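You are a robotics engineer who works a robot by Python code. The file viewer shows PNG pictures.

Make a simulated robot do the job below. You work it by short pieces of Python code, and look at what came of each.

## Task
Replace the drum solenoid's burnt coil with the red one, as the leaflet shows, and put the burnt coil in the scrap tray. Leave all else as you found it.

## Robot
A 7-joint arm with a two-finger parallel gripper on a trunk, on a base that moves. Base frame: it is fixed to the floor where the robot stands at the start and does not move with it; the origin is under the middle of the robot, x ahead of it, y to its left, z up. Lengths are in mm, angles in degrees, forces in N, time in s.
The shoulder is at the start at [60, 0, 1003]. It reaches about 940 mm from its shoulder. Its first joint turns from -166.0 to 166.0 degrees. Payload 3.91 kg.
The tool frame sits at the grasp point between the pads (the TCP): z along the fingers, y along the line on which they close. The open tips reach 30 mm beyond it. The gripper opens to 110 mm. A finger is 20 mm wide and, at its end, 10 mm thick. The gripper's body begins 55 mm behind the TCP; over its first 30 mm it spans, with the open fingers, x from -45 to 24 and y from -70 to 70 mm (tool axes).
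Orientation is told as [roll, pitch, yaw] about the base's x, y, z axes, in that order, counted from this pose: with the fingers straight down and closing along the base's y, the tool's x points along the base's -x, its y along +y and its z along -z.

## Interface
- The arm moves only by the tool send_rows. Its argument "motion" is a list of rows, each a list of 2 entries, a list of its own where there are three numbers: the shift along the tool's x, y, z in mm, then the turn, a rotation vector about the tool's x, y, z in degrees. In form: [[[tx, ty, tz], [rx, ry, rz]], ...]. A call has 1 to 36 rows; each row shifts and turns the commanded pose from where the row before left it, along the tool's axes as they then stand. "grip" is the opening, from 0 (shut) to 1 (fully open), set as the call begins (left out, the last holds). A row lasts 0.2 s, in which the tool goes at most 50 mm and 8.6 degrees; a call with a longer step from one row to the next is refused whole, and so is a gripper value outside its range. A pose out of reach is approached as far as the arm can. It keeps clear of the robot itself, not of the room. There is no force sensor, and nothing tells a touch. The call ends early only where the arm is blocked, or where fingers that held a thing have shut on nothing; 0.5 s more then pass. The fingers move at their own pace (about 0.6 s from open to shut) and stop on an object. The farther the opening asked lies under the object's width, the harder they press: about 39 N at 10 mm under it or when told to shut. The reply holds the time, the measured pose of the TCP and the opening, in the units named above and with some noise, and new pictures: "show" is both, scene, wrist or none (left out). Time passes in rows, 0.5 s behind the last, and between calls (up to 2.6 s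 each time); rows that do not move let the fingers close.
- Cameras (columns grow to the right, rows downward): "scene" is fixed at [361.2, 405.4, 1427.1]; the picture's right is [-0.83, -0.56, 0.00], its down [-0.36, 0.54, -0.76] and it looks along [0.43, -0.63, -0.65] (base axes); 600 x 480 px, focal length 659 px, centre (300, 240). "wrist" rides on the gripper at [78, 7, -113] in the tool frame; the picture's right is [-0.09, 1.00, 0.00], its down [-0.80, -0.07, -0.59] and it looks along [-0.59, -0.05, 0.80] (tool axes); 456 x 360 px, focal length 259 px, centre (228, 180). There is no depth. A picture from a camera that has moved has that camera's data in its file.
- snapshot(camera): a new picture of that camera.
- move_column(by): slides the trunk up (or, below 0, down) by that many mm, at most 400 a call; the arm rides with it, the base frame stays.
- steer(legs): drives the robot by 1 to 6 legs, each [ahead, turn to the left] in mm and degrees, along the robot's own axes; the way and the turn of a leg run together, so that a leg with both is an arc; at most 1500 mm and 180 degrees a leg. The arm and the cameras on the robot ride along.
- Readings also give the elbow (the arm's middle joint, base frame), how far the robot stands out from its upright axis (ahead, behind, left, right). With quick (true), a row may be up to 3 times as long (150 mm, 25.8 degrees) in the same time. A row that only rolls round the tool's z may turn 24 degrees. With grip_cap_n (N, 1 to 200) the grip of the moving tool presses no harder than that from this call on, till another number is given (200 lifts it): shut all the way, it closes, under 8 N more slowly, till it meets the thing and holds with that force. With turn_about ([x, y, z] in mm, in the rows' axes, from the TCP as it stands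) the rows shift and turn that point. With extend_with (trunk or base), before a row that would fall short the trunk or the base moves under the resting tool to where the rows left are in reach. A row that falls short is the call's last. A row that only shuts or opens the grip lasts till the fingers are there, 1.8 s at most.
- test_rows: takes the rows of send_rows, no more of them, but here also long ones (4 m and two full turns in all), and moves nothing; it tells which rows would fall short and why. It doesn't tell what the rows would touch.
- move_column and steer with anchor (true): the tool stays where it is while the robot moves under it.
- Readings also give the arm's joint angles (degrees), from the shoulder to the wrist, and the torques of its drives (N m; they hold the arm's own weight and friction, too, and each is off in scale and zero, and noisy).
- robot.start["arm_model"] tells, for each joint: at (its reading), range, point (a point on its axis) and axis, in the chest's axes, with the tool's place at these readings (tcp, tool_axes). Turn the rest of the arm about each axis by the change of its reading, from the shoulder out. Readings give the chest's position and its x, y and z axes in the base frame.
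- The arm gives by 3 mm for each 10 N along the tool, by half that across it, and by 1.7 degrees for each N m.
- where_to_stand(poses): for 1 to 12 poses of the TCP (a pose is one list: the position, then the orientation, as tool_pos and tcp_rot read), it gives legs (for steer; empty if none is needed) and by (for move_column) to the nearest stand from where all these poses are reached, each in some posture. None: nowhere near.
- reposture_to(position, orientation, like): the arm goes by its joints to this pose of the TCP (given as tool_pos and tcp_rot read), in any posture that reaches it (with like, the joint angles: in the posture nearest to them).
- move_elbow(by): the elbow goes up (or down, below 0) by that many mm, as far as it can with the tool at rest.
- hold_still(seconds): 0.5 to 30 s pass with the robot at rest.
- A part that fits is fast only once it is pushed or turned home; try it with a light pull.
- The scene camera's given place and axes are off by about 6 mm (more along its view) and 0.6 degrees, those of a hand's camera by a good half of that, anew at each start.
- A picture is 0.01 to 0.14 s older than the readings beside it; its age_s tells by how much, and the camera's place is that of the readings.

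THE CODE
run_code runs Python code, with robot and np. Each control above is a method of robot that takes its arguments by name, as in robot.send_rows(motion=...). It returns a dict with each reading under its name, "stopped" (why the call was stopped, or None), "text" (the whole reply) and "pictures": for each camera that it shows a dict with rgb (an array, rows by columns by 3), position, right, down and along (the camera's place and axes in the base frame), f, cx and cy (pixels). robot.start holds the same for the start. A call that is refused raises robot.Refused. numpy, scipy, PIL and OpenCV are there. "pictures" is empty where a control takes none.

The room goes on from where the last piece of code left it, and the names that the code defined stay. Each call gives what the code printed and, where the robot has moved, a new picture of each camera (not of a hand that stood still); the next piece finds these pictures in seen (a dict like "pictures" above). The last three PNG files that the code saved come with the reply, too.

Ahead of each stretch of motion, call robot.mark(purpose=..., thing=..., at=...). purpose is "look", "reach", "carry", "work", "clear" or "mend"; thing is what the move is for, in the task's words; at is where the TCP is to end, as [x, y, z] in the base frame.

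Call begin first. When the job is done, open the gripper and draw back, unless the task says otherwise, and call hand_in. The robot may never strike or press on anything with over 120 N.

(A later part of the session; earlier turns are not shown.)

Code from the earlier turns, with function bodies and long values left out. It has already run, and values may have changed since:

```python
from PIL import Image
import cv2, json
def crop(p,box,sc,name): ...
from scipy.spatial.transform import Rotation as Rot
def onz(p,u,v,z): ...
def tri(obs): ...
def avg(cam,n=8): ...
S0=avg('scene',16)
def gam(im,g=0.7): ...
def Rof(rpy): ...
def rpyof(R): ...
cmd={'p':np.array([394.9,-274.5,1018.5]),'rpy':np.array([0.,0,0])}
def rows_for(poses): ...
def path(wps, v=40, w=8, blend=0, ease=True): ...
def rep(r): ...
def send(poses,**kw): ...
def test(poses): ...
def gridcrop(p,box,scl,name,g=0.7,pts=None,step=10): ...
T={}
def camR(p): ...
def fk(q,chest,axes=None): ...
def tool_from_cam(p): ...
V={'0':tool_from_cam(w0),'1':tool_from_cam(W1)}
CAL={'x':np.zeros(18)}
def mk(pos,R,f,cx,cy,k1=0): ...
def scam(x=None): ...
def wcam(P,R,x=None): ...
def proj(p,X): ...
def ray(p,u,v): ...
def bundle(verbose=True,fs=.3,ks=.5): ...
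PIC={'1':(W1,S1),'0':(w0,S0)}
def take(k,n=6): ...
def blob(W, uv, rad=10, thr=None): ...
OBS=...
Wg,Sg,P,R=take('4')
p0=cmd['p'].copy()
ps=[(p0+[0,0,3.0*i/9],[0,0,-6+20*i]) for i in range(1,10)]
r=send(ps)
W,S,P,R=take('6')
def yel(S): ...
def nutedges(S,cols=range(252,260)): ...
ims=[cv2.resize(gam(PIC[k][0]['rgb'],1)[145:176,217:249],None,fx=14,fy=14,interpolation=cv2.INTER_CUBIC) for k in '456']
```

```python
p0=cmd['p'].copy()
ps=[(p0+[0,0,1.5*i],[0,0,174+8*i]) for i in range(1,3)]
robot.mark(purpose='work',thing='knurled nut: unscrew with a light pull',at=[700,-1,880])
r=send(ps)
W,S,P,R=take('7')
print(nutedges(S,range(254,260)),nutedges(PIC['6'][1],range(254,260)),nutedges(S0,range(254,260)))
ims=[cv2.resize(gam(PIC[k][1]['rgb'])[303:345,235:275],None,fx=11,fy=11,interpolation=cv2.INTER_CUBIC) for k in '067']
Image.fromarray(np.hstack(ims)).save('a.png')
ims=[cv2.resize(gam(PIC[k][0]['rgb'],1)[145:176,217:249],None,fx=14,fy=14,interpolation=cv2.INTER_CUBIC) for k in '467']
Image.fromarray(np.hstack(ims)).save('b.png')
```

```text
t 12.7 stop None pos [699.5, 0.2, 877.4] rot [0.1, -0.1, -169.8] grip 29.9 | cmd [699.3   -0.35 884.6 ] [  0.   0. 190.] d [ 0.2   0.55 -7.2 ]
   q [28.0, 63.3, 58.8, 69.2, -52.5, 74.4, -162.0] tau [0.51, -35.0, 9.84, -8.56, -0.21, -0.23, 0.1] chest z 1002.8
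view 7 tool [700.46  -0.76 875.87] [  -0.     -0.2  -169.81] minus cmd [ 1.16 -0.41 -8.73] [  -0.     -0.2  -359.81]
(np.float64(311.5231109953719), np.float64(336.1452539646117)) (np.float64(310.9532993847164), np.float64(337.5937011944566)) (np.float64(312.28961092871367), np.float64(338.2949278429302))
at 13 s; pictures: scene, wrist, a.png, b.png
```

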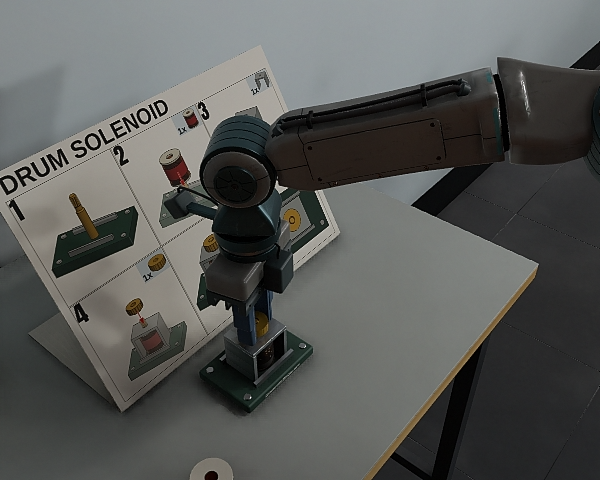

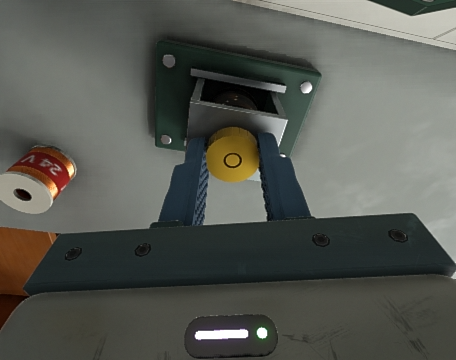

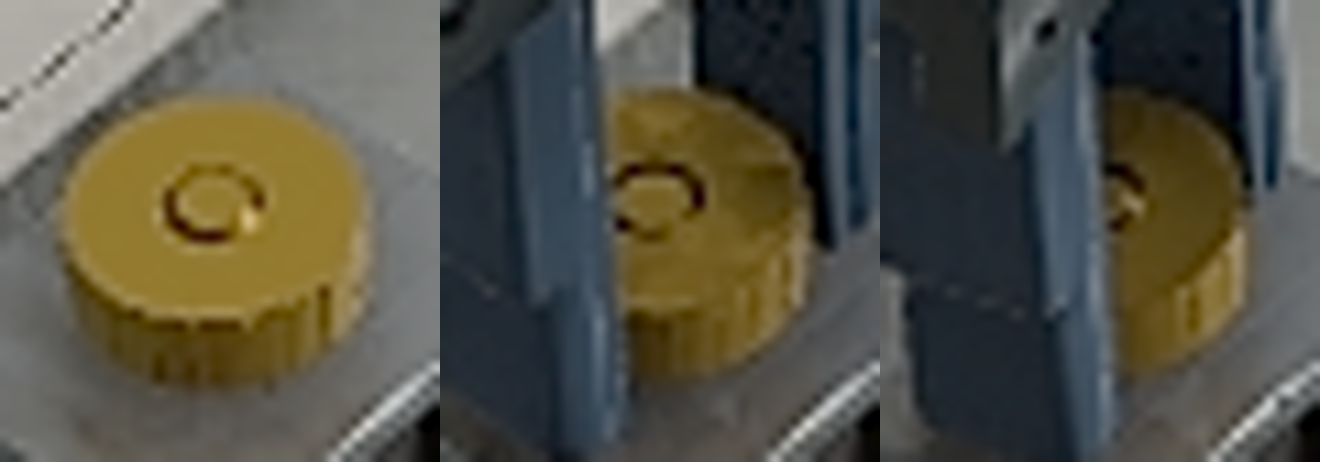

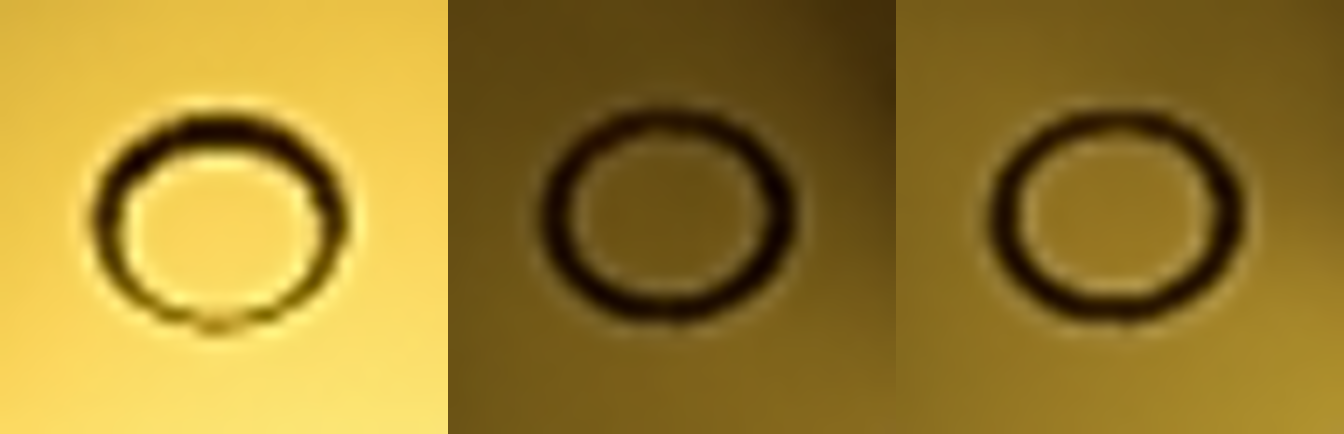

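```python
AX=np.array([699.6,-0.7])
def turn_rows(z1,yaw1,step=23,xy=None,lead=0):
    p0=cmd['p'].copy();y0=cmd['rpy'][2];p1=np.r_[p0[:2] if xy is None else xy,z1]
    n=int(np.ceil(abs(yaw1-y0)/step+1));wt=np.ones(n);wt[0]=wt[-1]=.5;ss=np.cumsum(wt)/wt.sum()
    return [(p0,[0,0,y0])]*lead+[(p0+(p1-p0)*t,[0,0,y0+(yaw1-y0)*t]) for t in ss]
def hold(n=1): return [(cmd['p'].copy(),cmd['rpy'].copy())]*n
robot.mark(purpose='work',thing='knurled nut: take a new grip and unscrew',at=[700,-1,878])
r=send([(np.r_[AX,879.4],[0,0,190])])
ps=turn_rows(879.4,-170,lead=2);test(ps)
r=send(ps,grip=0.42)
W,S,P,R=take('8')
gridcrop(W,(160,80,310,220),6,'a.png',pts=[proj(wcam(P,R),P+R@[0,0,P[2]-859])])
```

```text
t 13.0 stop None pos [699.5, 0.2, 877.4] rot [0.1, 0.0, -169.9] grip 29.8 | cmd [699.6  -0.7 879.4] [  0.   0. 190.] d [-0.1  0.9 -2. ]
   q [28.0, 63.4, 58.8, 69.1, -52.6, 74.2, -162.0] tau [-0.29, -28.37, 6.86, -6.76, -0.1, -0.65, 0.15] chest z 1002.6
every row is in reach
t 17.5 stop None pos [698.4, -0.0, 876.6] rot [-0.4, 0.0, -170.1] grip 45.5 | cmd [699.6  -0.7 879.4] [   0.    0. -170.] d [-1.2  0.7 -2.8]
   q [-7.0, 50.4, -13.0, 69.3, 11.7, 61.5, 163.1] tau [0.12, -25.3, -3.54, -7.72, 0.16, 0.13, 0.16] chest z 1002.8
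view 8 tool [699.16  -1.6  876.42] [  -0.33    0.09 -170.12] minus cmd [-0.44 -0.9  -2.98] [-0.33  0.09 -0.12]
at 18 s; pictures: scene, wrist, a.png
```

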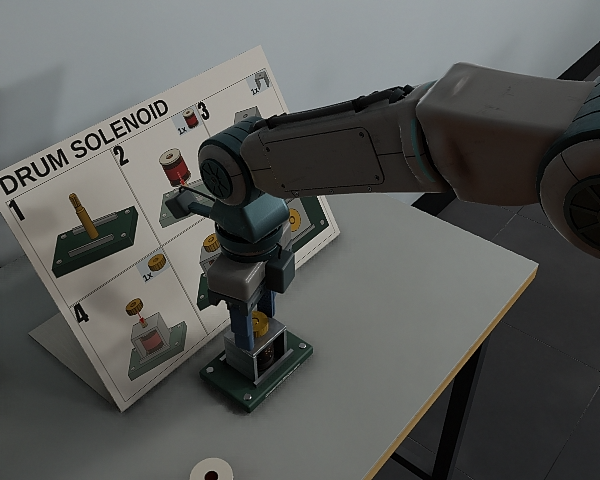

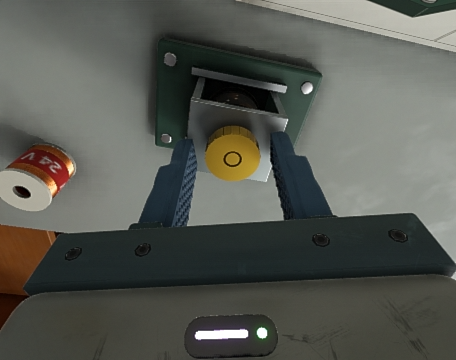

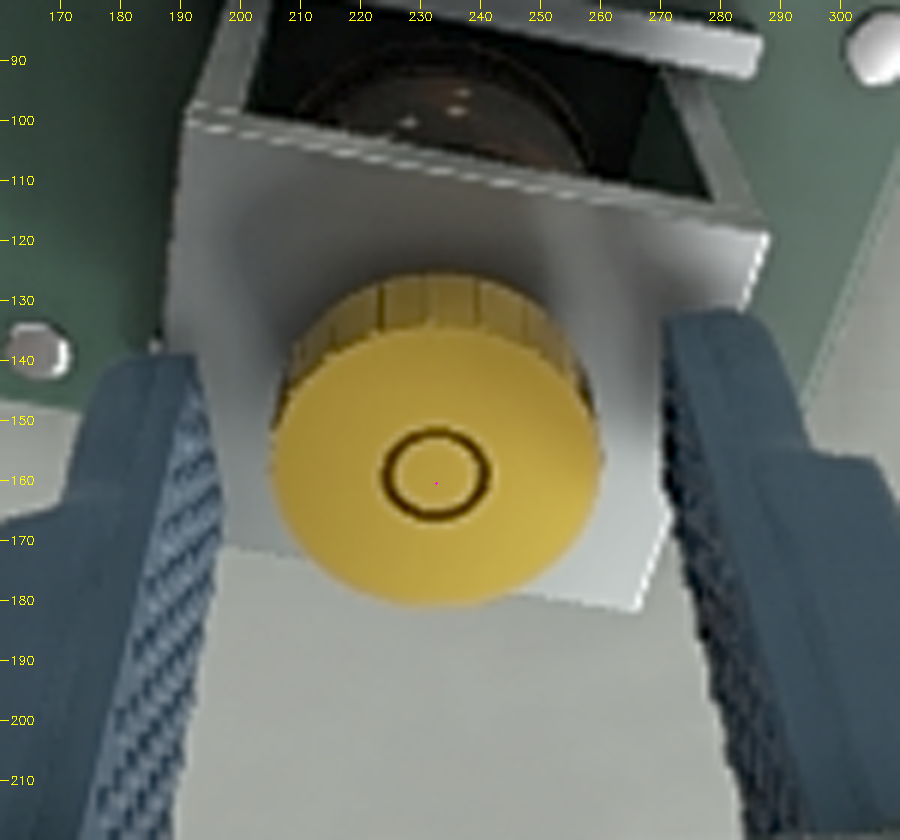

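```python
AX=np.array([700.2,-0.7])
robot.mark(purpose='work',thing='knurled nut: unscrew',at=[700,-1,880])
r=send([(np.r_[AX,879.0],[0,0,-170])]*2,grip=0)
r=send(turn_rows(883.5,190))
W,S,P,R=take('9')
ims=[cv2.resize(gam(PIC[k][1]['rgb'])[303:345,235:275],None,fx=11,fy=11,interpolation=cv2.INTER_CUBIC) for k in '079']
Image.fromarray(np.hstack(ims)).save('a.png')
ims=[cv2.resize(gam(PIC[k][0]['rgb'],1)[145:176,217:249],None,fx=14,fy=14,interpolation=cv2.INTER_CUBIC) for k in '479']
Image.fromarray(np.hstack(ims)).save('b.png')
```

```text
t 18.3 stop None pos [698.4, 0.3, 876.4] rot [-0.3, 0.1, -170.2] grip 30.0 | cmd [700.2  -0.7 879. ] [   0.    0. -170.] d [-1.8  1.  -2.6]
   q [-7.0, 50.4, -13.0, 69.4, 11.6, 61.4, 163.2] tau [1.58, -26.35, -3.68, -7.34, -0.09, -0.71, 0.11] chest z 1002.8
t 22.1 stop None pos [699.2, 0.2, 878.3] rot [-0.1, -0.2, -169.6] grip 30.0 | cmd [700.2  -0.7 883.5] [  0.   0. 190.] d [-1.   0.9 -5.2]
   q [28.3, 63.4, 59.3, 69.2, -52.7, 74.6, -162.2] tau [1.61, -30.43, 6.89, -7.71, -0.59, 0.0, 0.18] chest z 1002.3
view 9 tool [700.5   -1.04 877.43] [  -0.17   -0.16 -169.66] minus cmd [ 0.3  -0.34 -6.07] [  -0.17   -0.16 -359.66]
at 22 s; pictures: scene, wrist, a.png, b.png
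```

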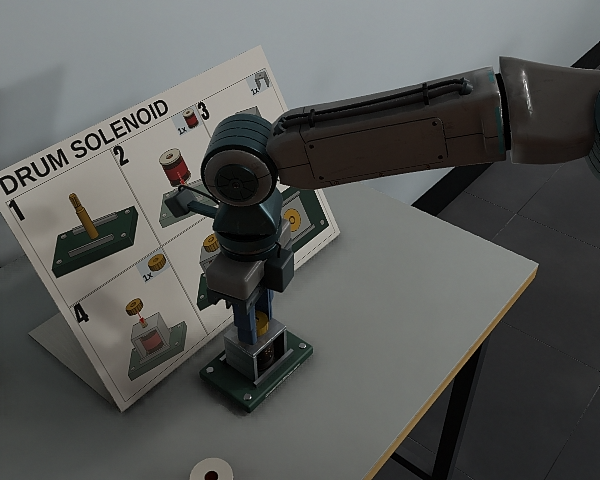

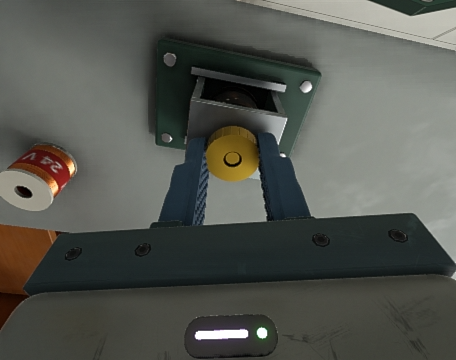

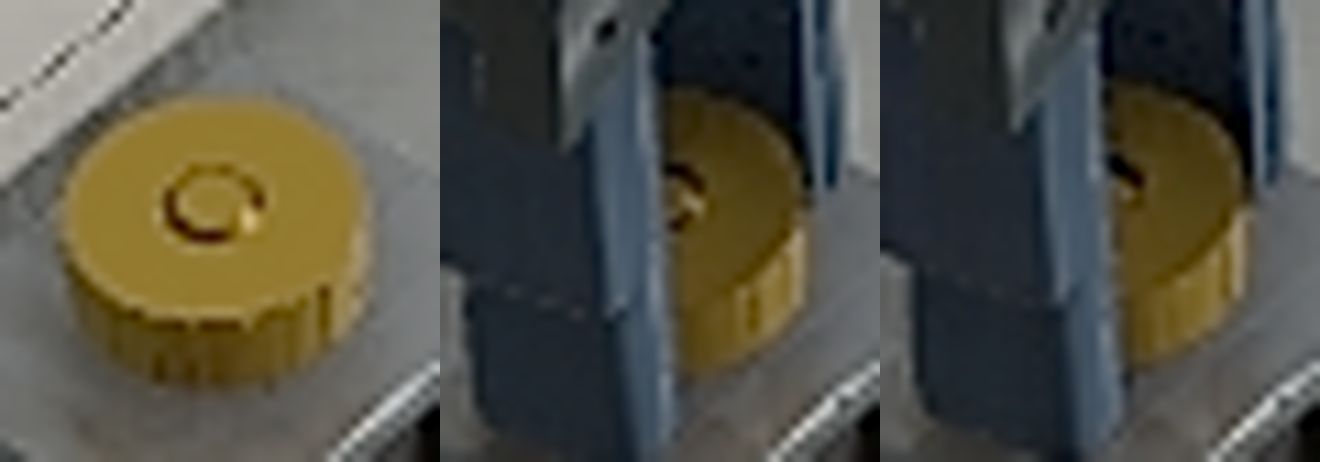

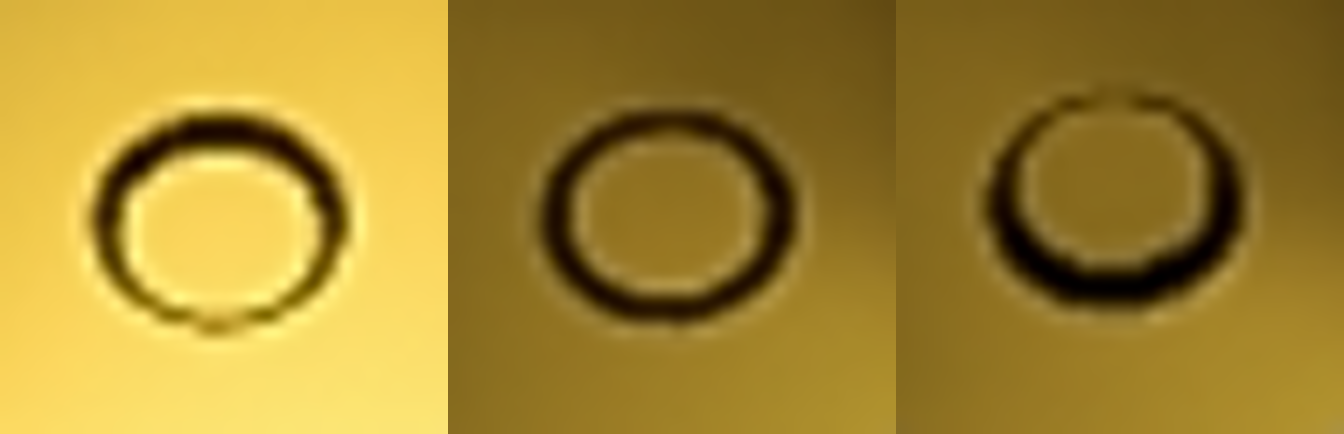

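```python
NUT={'deg':676,'k':9}
def stroke():
    zc=877.9+NUT['deg']/360*1.5
    send([(np.r_[AX,zc],[0,0,190])])
    r=send(turn_rows(zc,-170,lead=2),grip=0.42)
    assert not r['stopped']
    r=send(hold(2),grip=0)
    assert not r['stopped'] and 28<r['grip_width']<33
    r=send(turn_rows(zc+4.5,190))
    NUT['deg']+=360;NUT['k']+=1
    W,S,P,R=take(str(NUT['k']))
    d=(P[2]+r['tool_pos'][2])/2-cmd['p'][2]
    print('== total',NUT['deg'],'z',(P[2]+r['tool_pos'][2])/2,'lag',d)
    return r,d
AX=np.array([699.9,-0.7])
robot.mark(purpose='work',thing='knurled nut: unscrew',at=[700,-1,882])
for i in range(2):
    r,d=stroke()
    if r['stopped'] or d>-4.6: break
ks=[str(NUT['k']-j) for j in (2,1,0)]
Image.fromarray(np.hstack([cv2.resize(gam(PIC[k][1]['rgb'])[298:345,235:275],None,fx=11,fy=11,interpolation=cv2.INTER_CUBIC) for k in ks])).save('a.png')
Image.fromarray(np.hstack([cv2.resize(gam(PIC[k][0]['rgb'],.7)[145:176,217:249],None,fx=14,fy=14,interpolation=cv2.INTER_CUBIC) for k in ks])).save('b.png')
```

```text
t 22.8 stop None pos [699.1, 0.2, 878.3] rot [-0.2, 0.0, -169.8] grip 30.0 | cmd [699.9   -0.7  880.72] [  0.   0. 190.] d [-0.8   0.9  -2.42]
   q [28.3, 63.4, 59.2, 69.2, -52.7, 74.4, -162.1] tau [0.87, -25.31, 4.65, -4.84, -0.08, -0.23, 0.15] chest z 1002.4
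t 27.2 stop None pos [699.6, -0.2, 878.4] rot [-0.2, 0.0, -170.3] grip 45.6 | cmd [699.9   -0.7  880.72] [   0.    0. -170.] d [-0.3   0.5  -2.32]
   q [-6.4, 50.3, -11.9, 69.0, 10.6, 61.8, 163.9] tau [0.55, -26.42, -2.88, -7.44, -0.04, 0.03, 0.12] chest z 1000.6
t 28.0 stop None pos [699.6, 0.3, 878.4] rot [-0.2, 0.0, -170.2] grip 30.0 | cmd [699.9   -0.7  880.72] [   0.    0. -170.] d [-0.3   1.   -2.32]
   q [-6.4, 50.3, -11.9, 69.0, 10.6, 61.8, 163.8] tau [1.47, -26.06, -3.63, -7.57, -0.14, -0.21, 0.12] chest z 1000.6
t 31.8 stop None pos [698.2, 0.5, 880.1] rot [0.0, -0.3, -169.8] grip 30.0 | cmd [699.9   -0.7  885.22] [  0.   0. 190.] d [-1.7   1.2  -5.12]
   q [28.4, 63.7, 60.2, 68.9, -53.5, 75.3, -161.8] tau [0.8, -30.92, 8.02, -7.38, -0.3, -0.3, 0.18] chest z 1000.6
view 10 tool [700.31  -0.79 880.41] [  -0.24   -0.13 -169.81] minus cmd [ 0.41 -0.09 -4.81] [  -0.24   -0.13 -359.81]
== total 1036 z 880.253848664009 lag -4.962818002657741
t 32.1 stop None pos [698.2, 0.5, 880.1] rot [0.1, -0.3, -169.8] grip 30.0 | cmd [699.9   -0.7  882.22] [  0.   0. 190.] d [-1.7   1.2  -2.12]
   q [28.3, 63.8, 60.1, 68.7, -53.5, 75.3, -161.8] tau [-0.47, -26.78, 6.82, -7.18, -0.38, -1.07, 0.04] chest z 1000.7
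t 36.6 stop None pos [698.3, 0.3, 879.9] rot [0.0, -0.1, -170.0] grip 45.7 | cmd [699.9   -0.7  882.22] [   0.    0. -170.] d [-1.6   1.   -2.32]
   q [-6.2, 50.2, -11.5, 68.9, 10.0, 62.0, 164.1] tau [0.75, -26.62, -2.98, -7.16, -0.09, -0.01, 0.1] chest z 1001.0
t 37.4 stop None pos [698.7, 0.5, 879.9] rot [-0.1, -0.1, -170.0] grip 29.7 | cmd [699.9   -0.7  882.22] [   0.    0. -170.] d [-1.2   1.2  -2.32]
   q [-6.2, 50.3, -11.4, 68.7, 10.0, 62.1, 164.0] tau [1.08, -26.23, -3.5, -7.16, -0.14, -0.04, 0.1] chest z 1001.0
t 41.3 stop None pos [700.2, 0.5, 881.3] rot [-0.1, -0.2, -169.6] grip 29.7 | cmd [699.9   -0.7  886.72] [  0.   0. 190.] d [ 0.3   1.2  -5.42]
   q [28.1, 63.3, 59.3, 68.6, -52.6, 75.0, -162.4] tau [2.1, -31.52, 7.84, -8.77, -0.81, -0.24, 0.15] chest z 1002.4
view 11 tool [701.46  -2.1  881.15] [  -0.06   -0.25 -169.58] minus cmd [ 1.56 -1.4  -5.56] [  -0.06   -0.25 -359.58]
== total 1396 z 881.2272632766333 lag -5.489403390033431
at 41 s; pictures: scene, wrist, a.png, b.png
```

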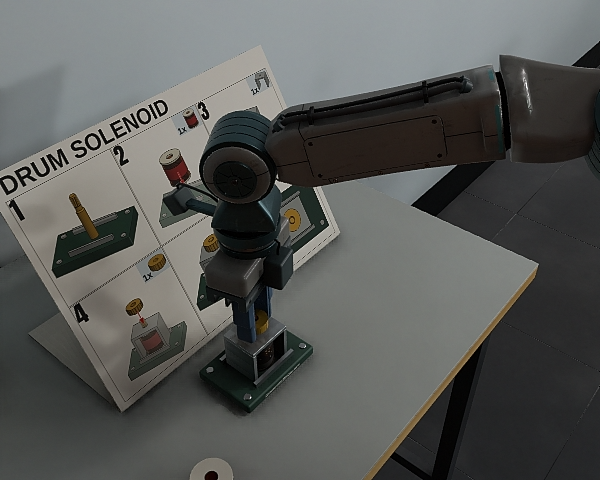

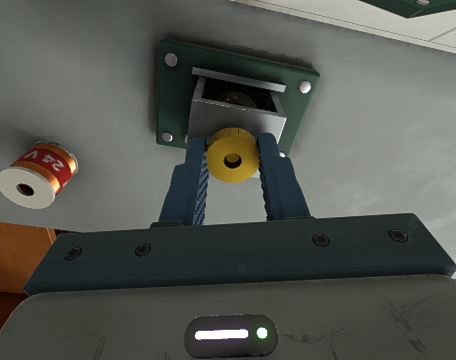

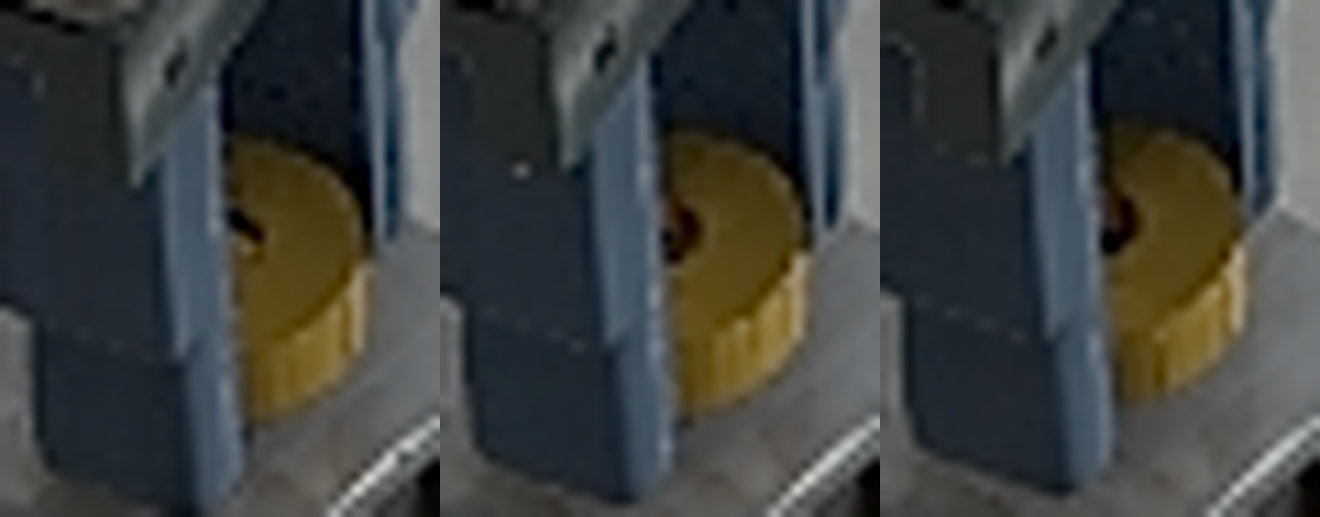

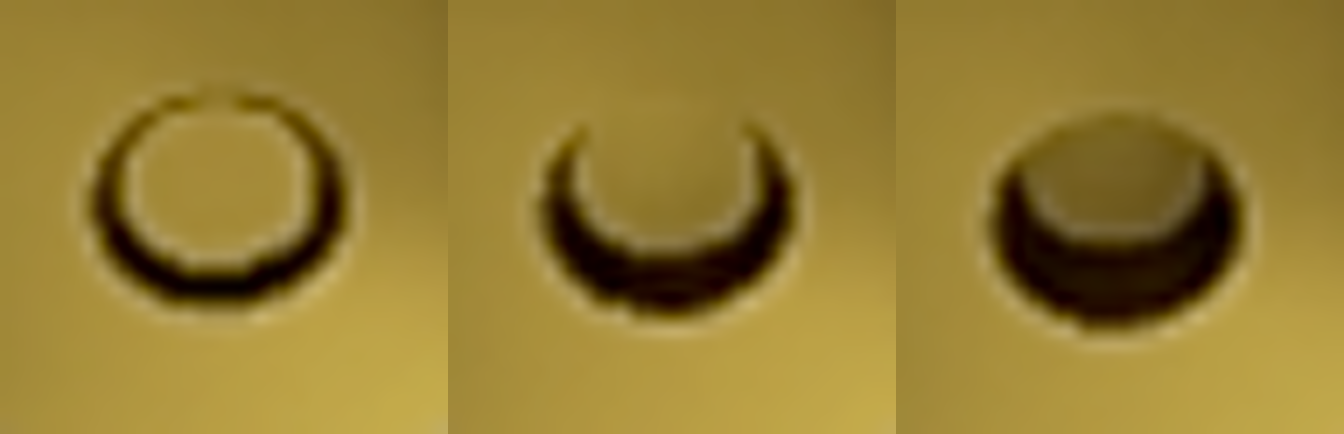

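```python
QUIET={'on':False}
_rep=rep
def rep(r):
    if not QUIET['on']: _rep(r)
def strokes(n):
    QUIET['on']=True
    try:
        for i in range(n):
            r,d=stroke();_rep(r)
            if r['stopped'] or d>-4.2: break
    finally: QUIET['on']=False
    ks=[str(NUT['k']-j) for j in (2,1,0)]
    Image.fromarray(np.hstack([cv2.resize(gam(PIC[k][1]['rgb'])[298:345,235:275],None,fx=11,fy=11,interpolation=cv2.INTER_CUBIC) for k in ks])).save('a.png')
    Image.fromarray(np.hstack([cv2.resize(gam(PIC[k][0]['rgb'],.7)[145:176,217:249],None,fx=14,fy=14,interpolation=cv2.INTER_CUBIC) for k in ks])).save('b.png')
robot.mark(purpose='work',thing='knurled nut: unscrew',at=[700,-1,886])
strokes(3)
```

```text
view 12 tool [700.29  -0.42 886.63] [   0.05   -0.1  -169.67] minus cmd [ 0.39  0.28 -1.59] [   0.05   -0.1  -359.67]
== total 1756 z 886.1153017649584 lag -2.10136490170828
t 50.8 stop None pos [698.1, -0.2, 885.6] rot [0.0, 0.0, -169.8] grip 29.5 | cmd [699.9   -0.7  888.22] [  0.   0. 190.] d [-1.8   0.5  -2.62]
   q [28.4, 63.5, 60.5, 68.5, -53.5, 75.9, -161.9] tau [0.03, -25.9, 6.2, -5.11, 0.09, 0.05, 0.09] chest z 1002.0
at 51 s; pictures: scene, wrist, a.png, b.png
```

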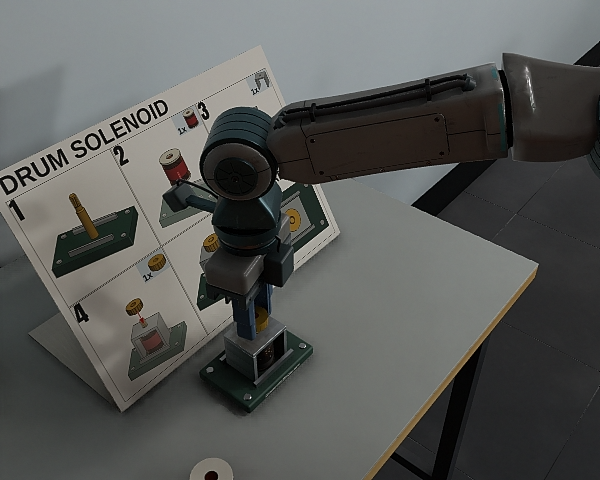

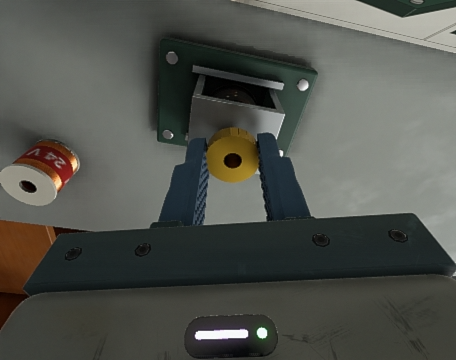

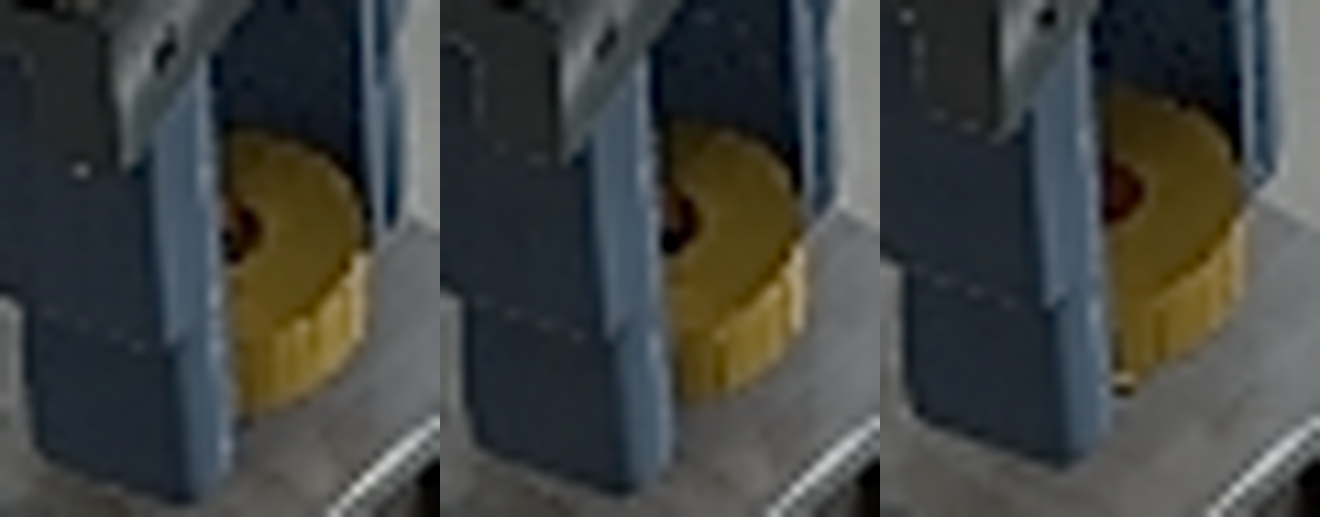

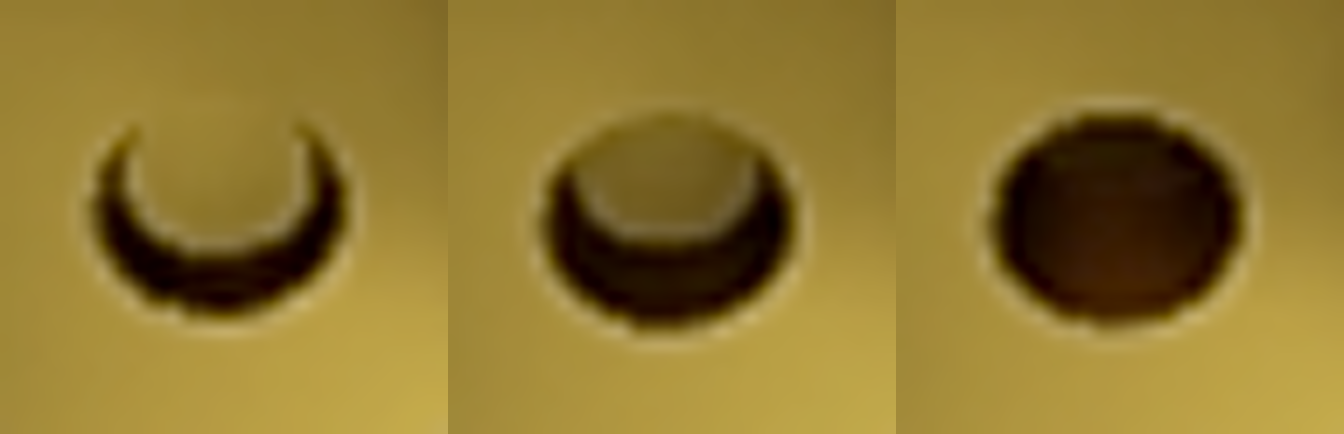

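```python
def darkblob(W,uv,rad=12):
    u,v=int(round(uv[0])),int(round(uv[1]));x0=max(u-rad,0);y0=max(v-rad,0)
    g=W['rgb'][y0:v+rad,x0:u+rad,1].astype(np.float32)
    g=cv2.resize(g,None,fx=8,fy=8,interpolation=cv2.INTER_CUBIC)
    bg=np.median(np.r_[g[0],g[-1],g[:,0],g[:,-1]]);c=np.percentile(g,5)
    m=(g<(bg+c)/2).astype(np.uint8);n,l,st,ce=cv2.connectedComponentsWithStats(m)
    k=1+np.argmin([np.linalg.norm((ce[i]+.5)/8+[x0,y0]-uv)+(100 if st[i,4]<640 else 0) for i in range(1,n)])
    return (ce[k]+.5)/8+[x0,y0],st[k,4]/64
for k in ('8','12'):
    W=PIC[k][0];V[k]=tool_from_cam(W);C=wcam(*V[k])
    for n in ('sFL','sBL','sBR'):
        uv,a=blob(W,proj(C,T[n]),9);OBS.append(('w',k,n,tuple(uv),.5));print(k,n,uv-proj(C,T[n]),a)
    uv,a=darkblob(W,proj(C,T['red']),13);OBS.append(('w',k,'red',tuple(uv),.4));print(k,'red',uv-proj(C,T['red']),a)
bundle()
c=np.mean([T[k] for k in ('sFL','sFR','sBL','sBR')],0);d=T['sFL']+T['sBL']-T['sFR']-T['sBR'];YAW=np.degrees(np.arctan2(-d[0],d[1]));print(c,YAW)
RB=Rot.from_euler('z',YAW,degrees=True).as_matrix();C0=c.copy()
def B(x,y,z): return np.r_[C0[:2],0]+RB@[x,y,z]
def toB(X): return RB.T@(X-np.r_[C0[:2],0])
pts3=[B(a*41,b*60,z) for a in (1,-1) for b in (1,-1) for z in (792,780,776)]
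gridcrop(S0,(190,320,320,420),9,'a.png',pts=[proj(scam(),X) for X in pts3])
gridcrop(PIC['5'][0],(135,35,325,170),6,'b.png',pts=[proj(wcam(*CAL['vp']['5']),X) for X in pts3])
def circ(c,rad,z,n=24): return [np.array([c[0]+rad*np.cos(t),c[1]+rad*np.sin(t),z]) for t in np.linspace(0,2*np.pi,n,endpoint=False)]
gridcrop(PIC['12'][0],(0,125,100,215),10,'c.png',pts=[proj(wcam(*CAL['vp']['12']),X) for X in circ(T['red'],21,T['red'][2])+circ(T['red'],21,778,48)])
```

```text
8 sFL [ 0.89 -0.19] 81.921875
8 sBL [1.29 0.03] 133.984375
8 sBR [0.98 1.22] 102.109375
8 red [ 1.08 -0.98] 144.171875
12 sFL [-0.33  0.62] 77.75
12 sBL [-0.76  0.62] 119.671875
12 sBR [-0.07  0.79] 84.078125
12 red [0.23 0.83] 135.8125
cost 47.6736762320781 116
[ 2.34 -3.87  3.83 -0.04 -0.26  0.17 -1.98 -3.06  1.84  0.02 -0.19 -0.14
 -0.43 -0.03  0.   -0.02  0.01 -0.12]
[2.08 2.24 3.24 0.18 0.16 0.15 0.43 0.48 0.66 0.15 0.14 0.11 0.1  0.4
 0.29 0.28 0.5  0.45]
corner [ 473.   -380.44  773.49] [1.99 2.49 3.85]
nut [700.27  -0.97 857.21] [0.35 0.41 0.82]
rFL [673.47  36.42 800.04] [0.49 0.45 1.28]
rFR [667.42 -31.59 799.26] [2.13 1.96 3.78]
red [630.85 164.68 824.27] [0.63 0.7  0.9 ]
sBL [736.07  45.67 794.2 ] [0.33 0.35 0.86]
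sBR [725.54 -53.33 794.22] [0.36 0.42 0.87]
sFL [674.52  51.44 794.19] [0.35 0.34 0.85]
sFR [664.67 -47.48 794.18] [0.39 0.43 0.86]
yBL [726.62  25.42 842.51] [0.38 0.47 1.23]
yBR [720.91 -32.22 841.77] [0.54 0.97 1.67]
yFL [679.87  29.91 842.45] [0.45 0.44 1.09]
yFR [673.44 -27.16 842.35] [0.47 0.61 1.06]
view 0 [ 0.08 -0.03  0.04 -0.01 -0.01  0.  ]
view 1 [ 0.25  0.45 -0.07 -0.01  0.01  0.03]
view 12 [ 0.25 -0.22 -0.36 -0.03 -0.01 -0.07]
view 2 [-0.69  0.05 -0.39 -0.01  0.    0.05]
view 3 [ 0.11 -0.41  0.37  0.01  0.   -0.01]
view 5 [ 0.09 -0.6   0.21 -0.01 -0.   -0.05]
view 6 [-0.2   0.34 -0.04  0.    0.01 -0.05]
view 8 [0.03 0.49 0.19 0.06 0.   0.11]
[700.2   -0.92 794.19] -5.880262957087667
at 51 s; pictures: a.png, b.png, c.png
```

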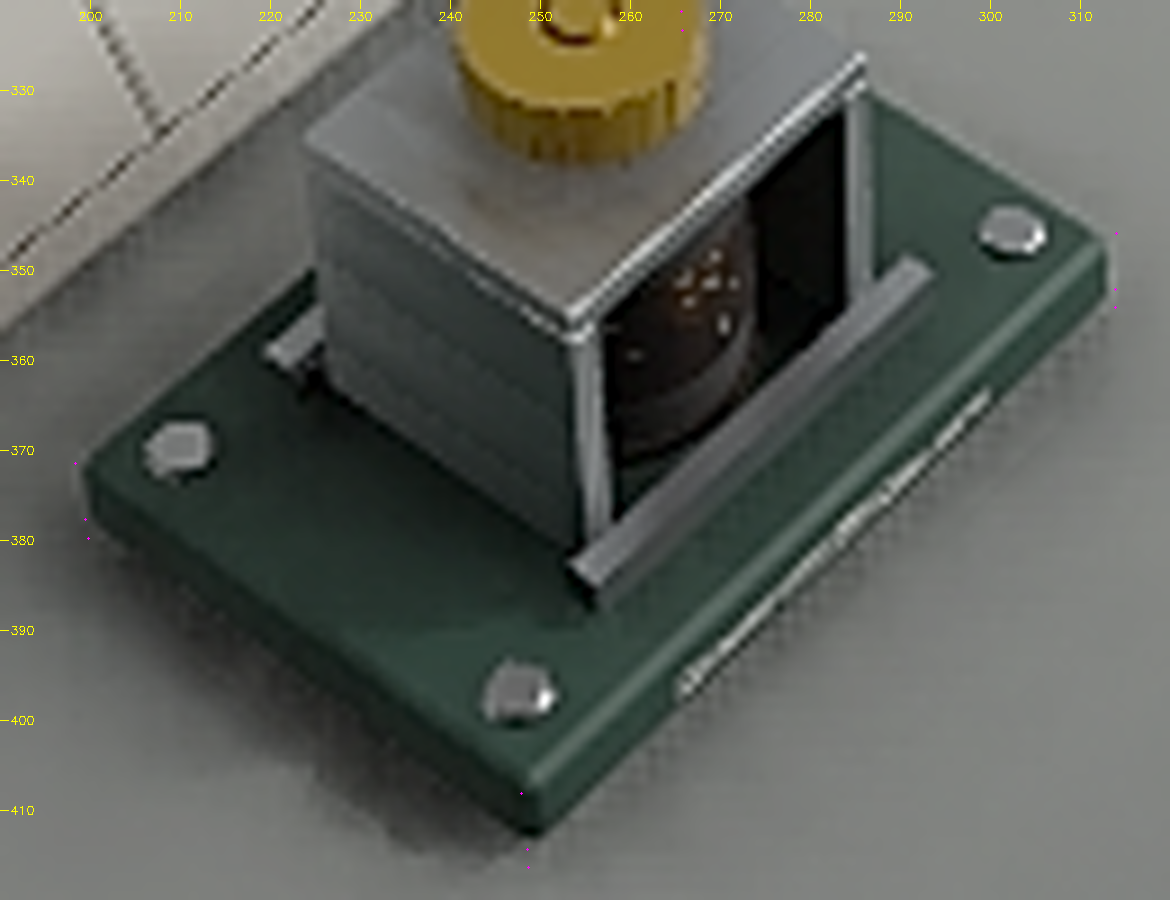

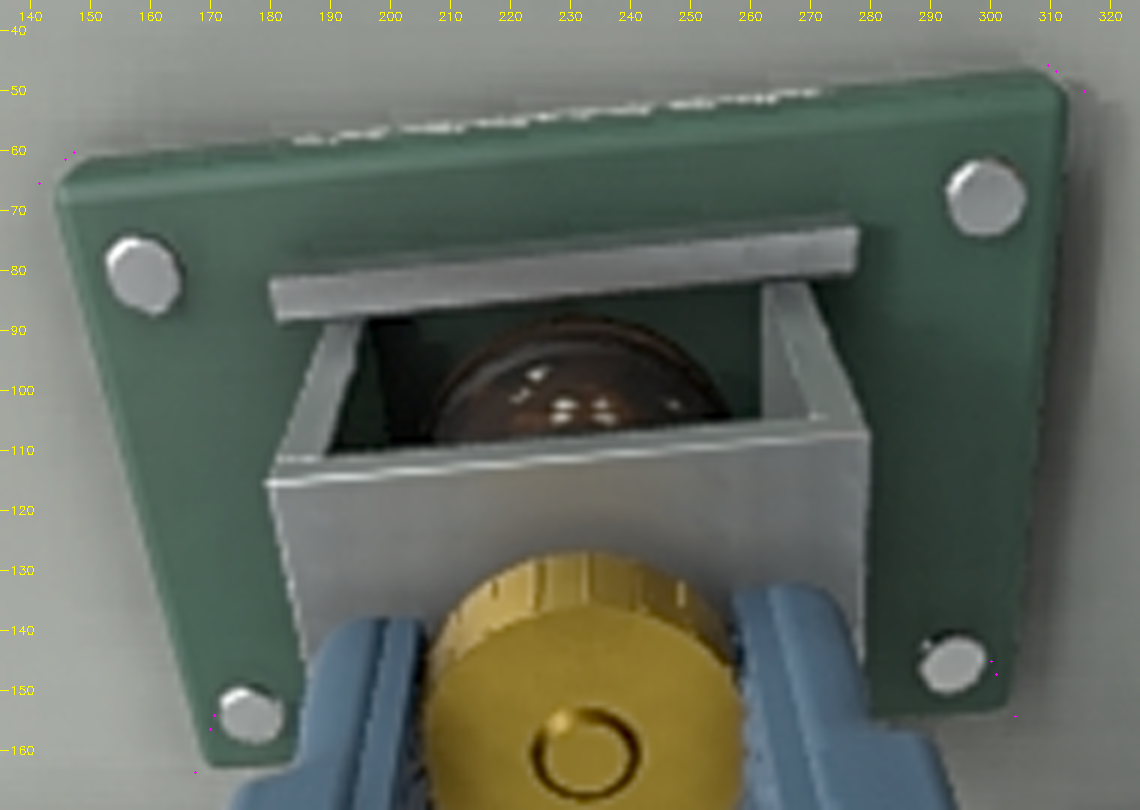

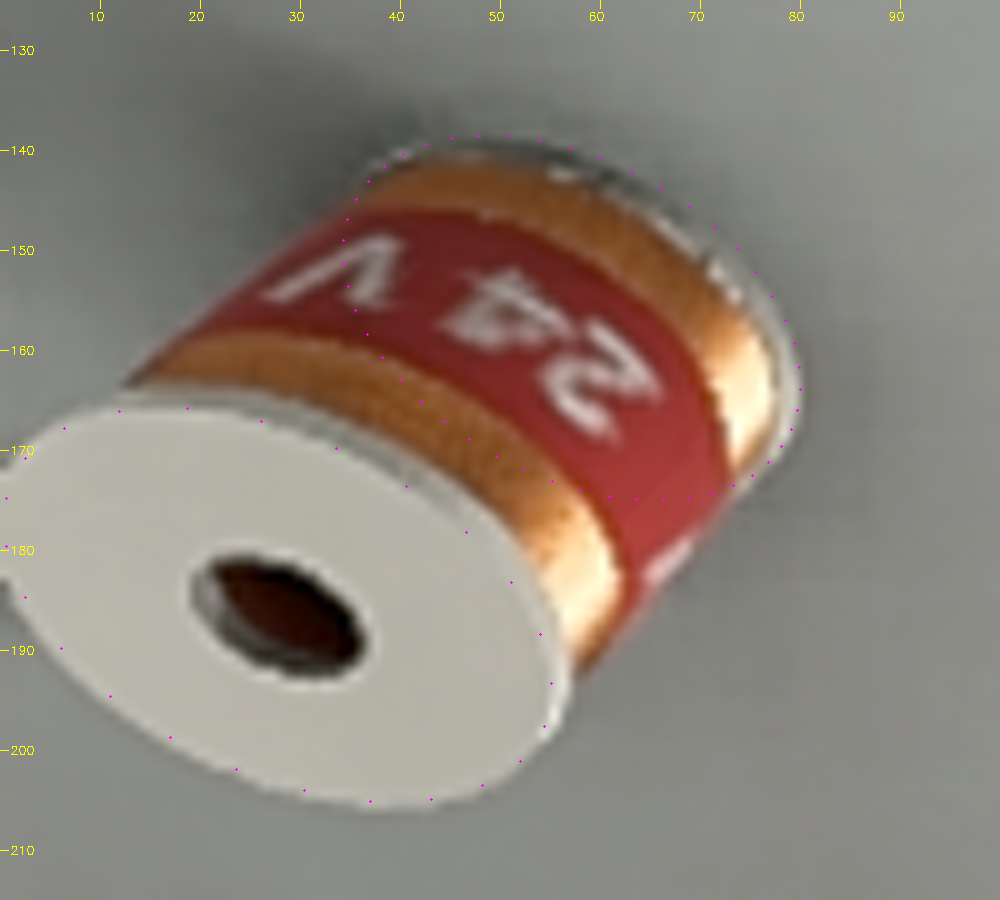

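```python
def go(wps,v=35,w=14,blend=20,pre=[],post=[],**kw):
    def build(w):
        c=dict(cmd)
        if pre: cmd['p']=np.array(pre[-1][0],float);cmd['rpy']=np.array(pre[-1][1],float)
        ps=list(pre)+path(wps,v=v,w=w,blend=blend)+list(post)
        cmd.update(c);return ps
    ps=build(w)
    t=robot.test_rows(motion=rows_for(ps))['text']
    if 'every row is in reach' not in t: raise Exception(t)
    try: return send(ps,**kw)
    except robot.Refused as e:
        print('refused',e);return send(build(8.4),**kw)
NP=np.array([622.,-140])
robot.mark(purpose='carry',thing='knurled nut',at=[622,-140,811])
r=go([(np.r_[AX,925],[0,0,185]),(np.r_[NP,890],[0,0,95]),(np.r_[NP,822],[0,0,90])],
     pre=[(np.r_[AX,893],[0,0,190]),(np.r_[AX,902],[0,0,190])],
     post=[(np.r_[NP,816],[0,0,90]),(np.r_[NP,812.5],[0,0,90])])
W,S,P,R=take('n1')
gridcrop(W,(160,80,310,220),6,'a.png')
u,v=proj(scam(),np.r_[NP,790]).astype(int)
gridcrop(S,(u-40,v-50,u+40,v+30),10,'b.png')
```

```text
refused row 4 steps farther than a row can; nothing moved
t 54.7 stop None pos [621.5, -140.5, 810.4] rot [0.0, 0.0, 90.3] grip 29.5 | cmd [ 622.  -140.   812.5] [ 0.  0. 90.] d [-0.5 -0.5 -2.1]
   q [39.8, 54.4, 40.8, 87.7, -41.2, 53.7, -76.1] tau [0.39, -23.46, 3.98, -5.67, 0.0, -0.07, 0.12] chest z 1001.8
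view n1 tool [ 621.89 -140.65  810.94] [ 0.03  0.04 90.33] minus cmd [-0.11 -0.65 -1.56] [0.03 0.04 0.33]
at 55 s; pictures: scene, wrist, a.png, b.png
```

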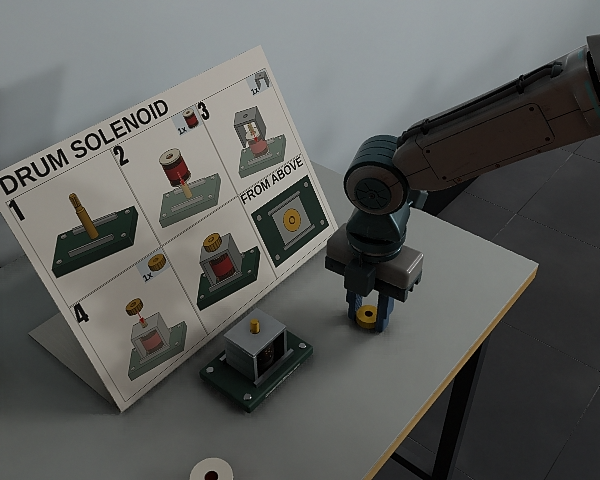

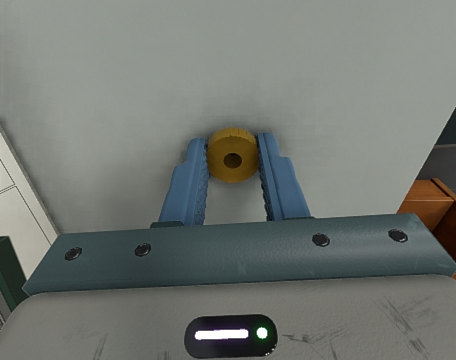

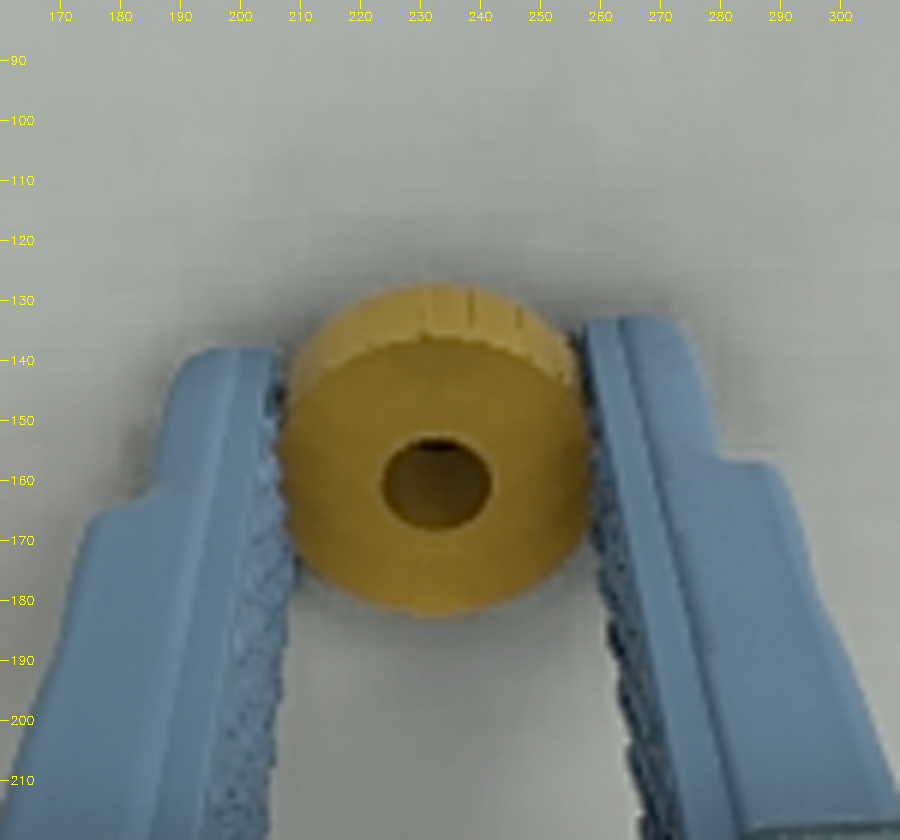

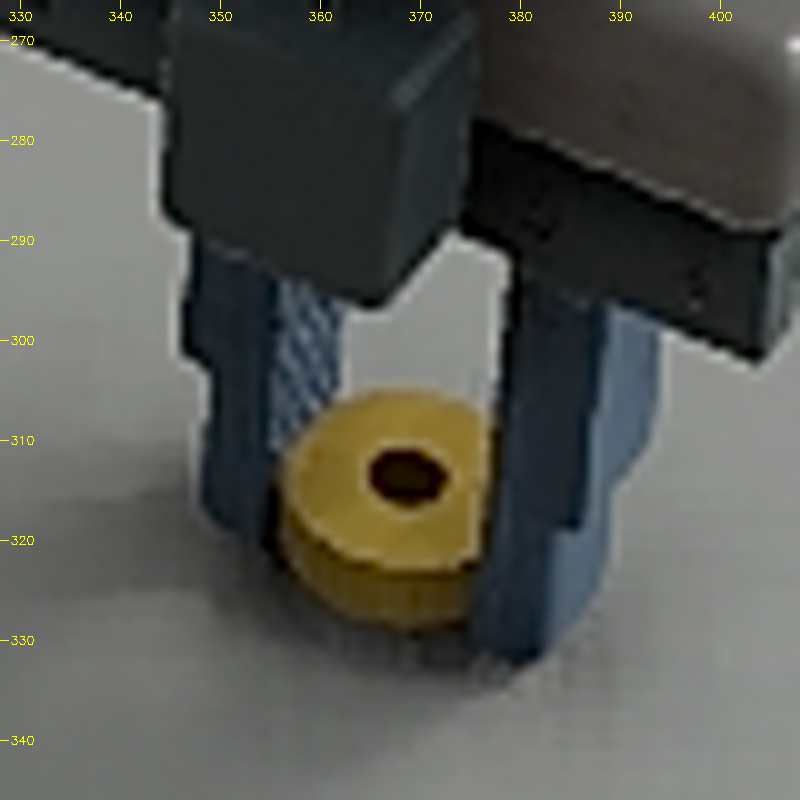

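```python
r=send([(np.r_[NP,810.5],[0,0,90])])
W,S,P,R=take('n2')
a=cv2.cvtColor(PIC['n1'][1]['rgb'],cv2.COLOR_RGB2GRAY).astype(np.float32);b=cv2.cvtColor(S['rgb'],cv2.COLOR_RGB2GRAY).astype(np.float32)
def shift(pa,pb,box):
    x0,y0,x1,y1=box
    a=cv2.cvtColor(pa['rgb'],cv2.COLOR_RGB2GRAY).astype(np.float32);b=cv2.cvtColor(pb['rgb'],cv2.COLOR_RGB2GRAY).astype(np.float32)
    M=np.float32([[1,0,x0],[0,1,y0]])
    cc,M=cv2.findTransformECC(a[y0:y1,x0:x1].copy(),b,M,cv2.MOTION_TRANSLATION,(3,100,1e-6),None,1)
    return M[:,2]-[x0,y0],cc
print(shift(PIC['n1'][1],S,(348,300,392,330)),proj(scam(),np.r_[NP,790])-proj(scam(),np.r_[NP,791]))
gridcrop(S,(215,300,300,390),10,'a.png')
```

```text
t 55.1 stop None pos [621.5, -140.5, 810.4] rot [-0.1, 0.0, 90.3] grip 29.5 | cmd [ 622.  -140.   810.5] [ 0.  0. 90.] d [-0.5 -0.5 -0.1]
   q [39.8, 54.4, 40.8, 87.7, -41.2, 53.7, -76.1] tau [-0.3, -20.34, 2.78, -4.85, -0.03, -0.26, 0.15] chest z 1001.8
view n2 tool [ 621.85 -140.64  810.95] [-0.05  0.04 90.33] minus cmd [-0.15 -0.64  0.45] [-0.05  0.04  0.33]
(array([-0.07, -0.05]), 0.9956195059092735) [-0.05  0.52]
at 55 s; pictures: scene, wrist, a.png
```

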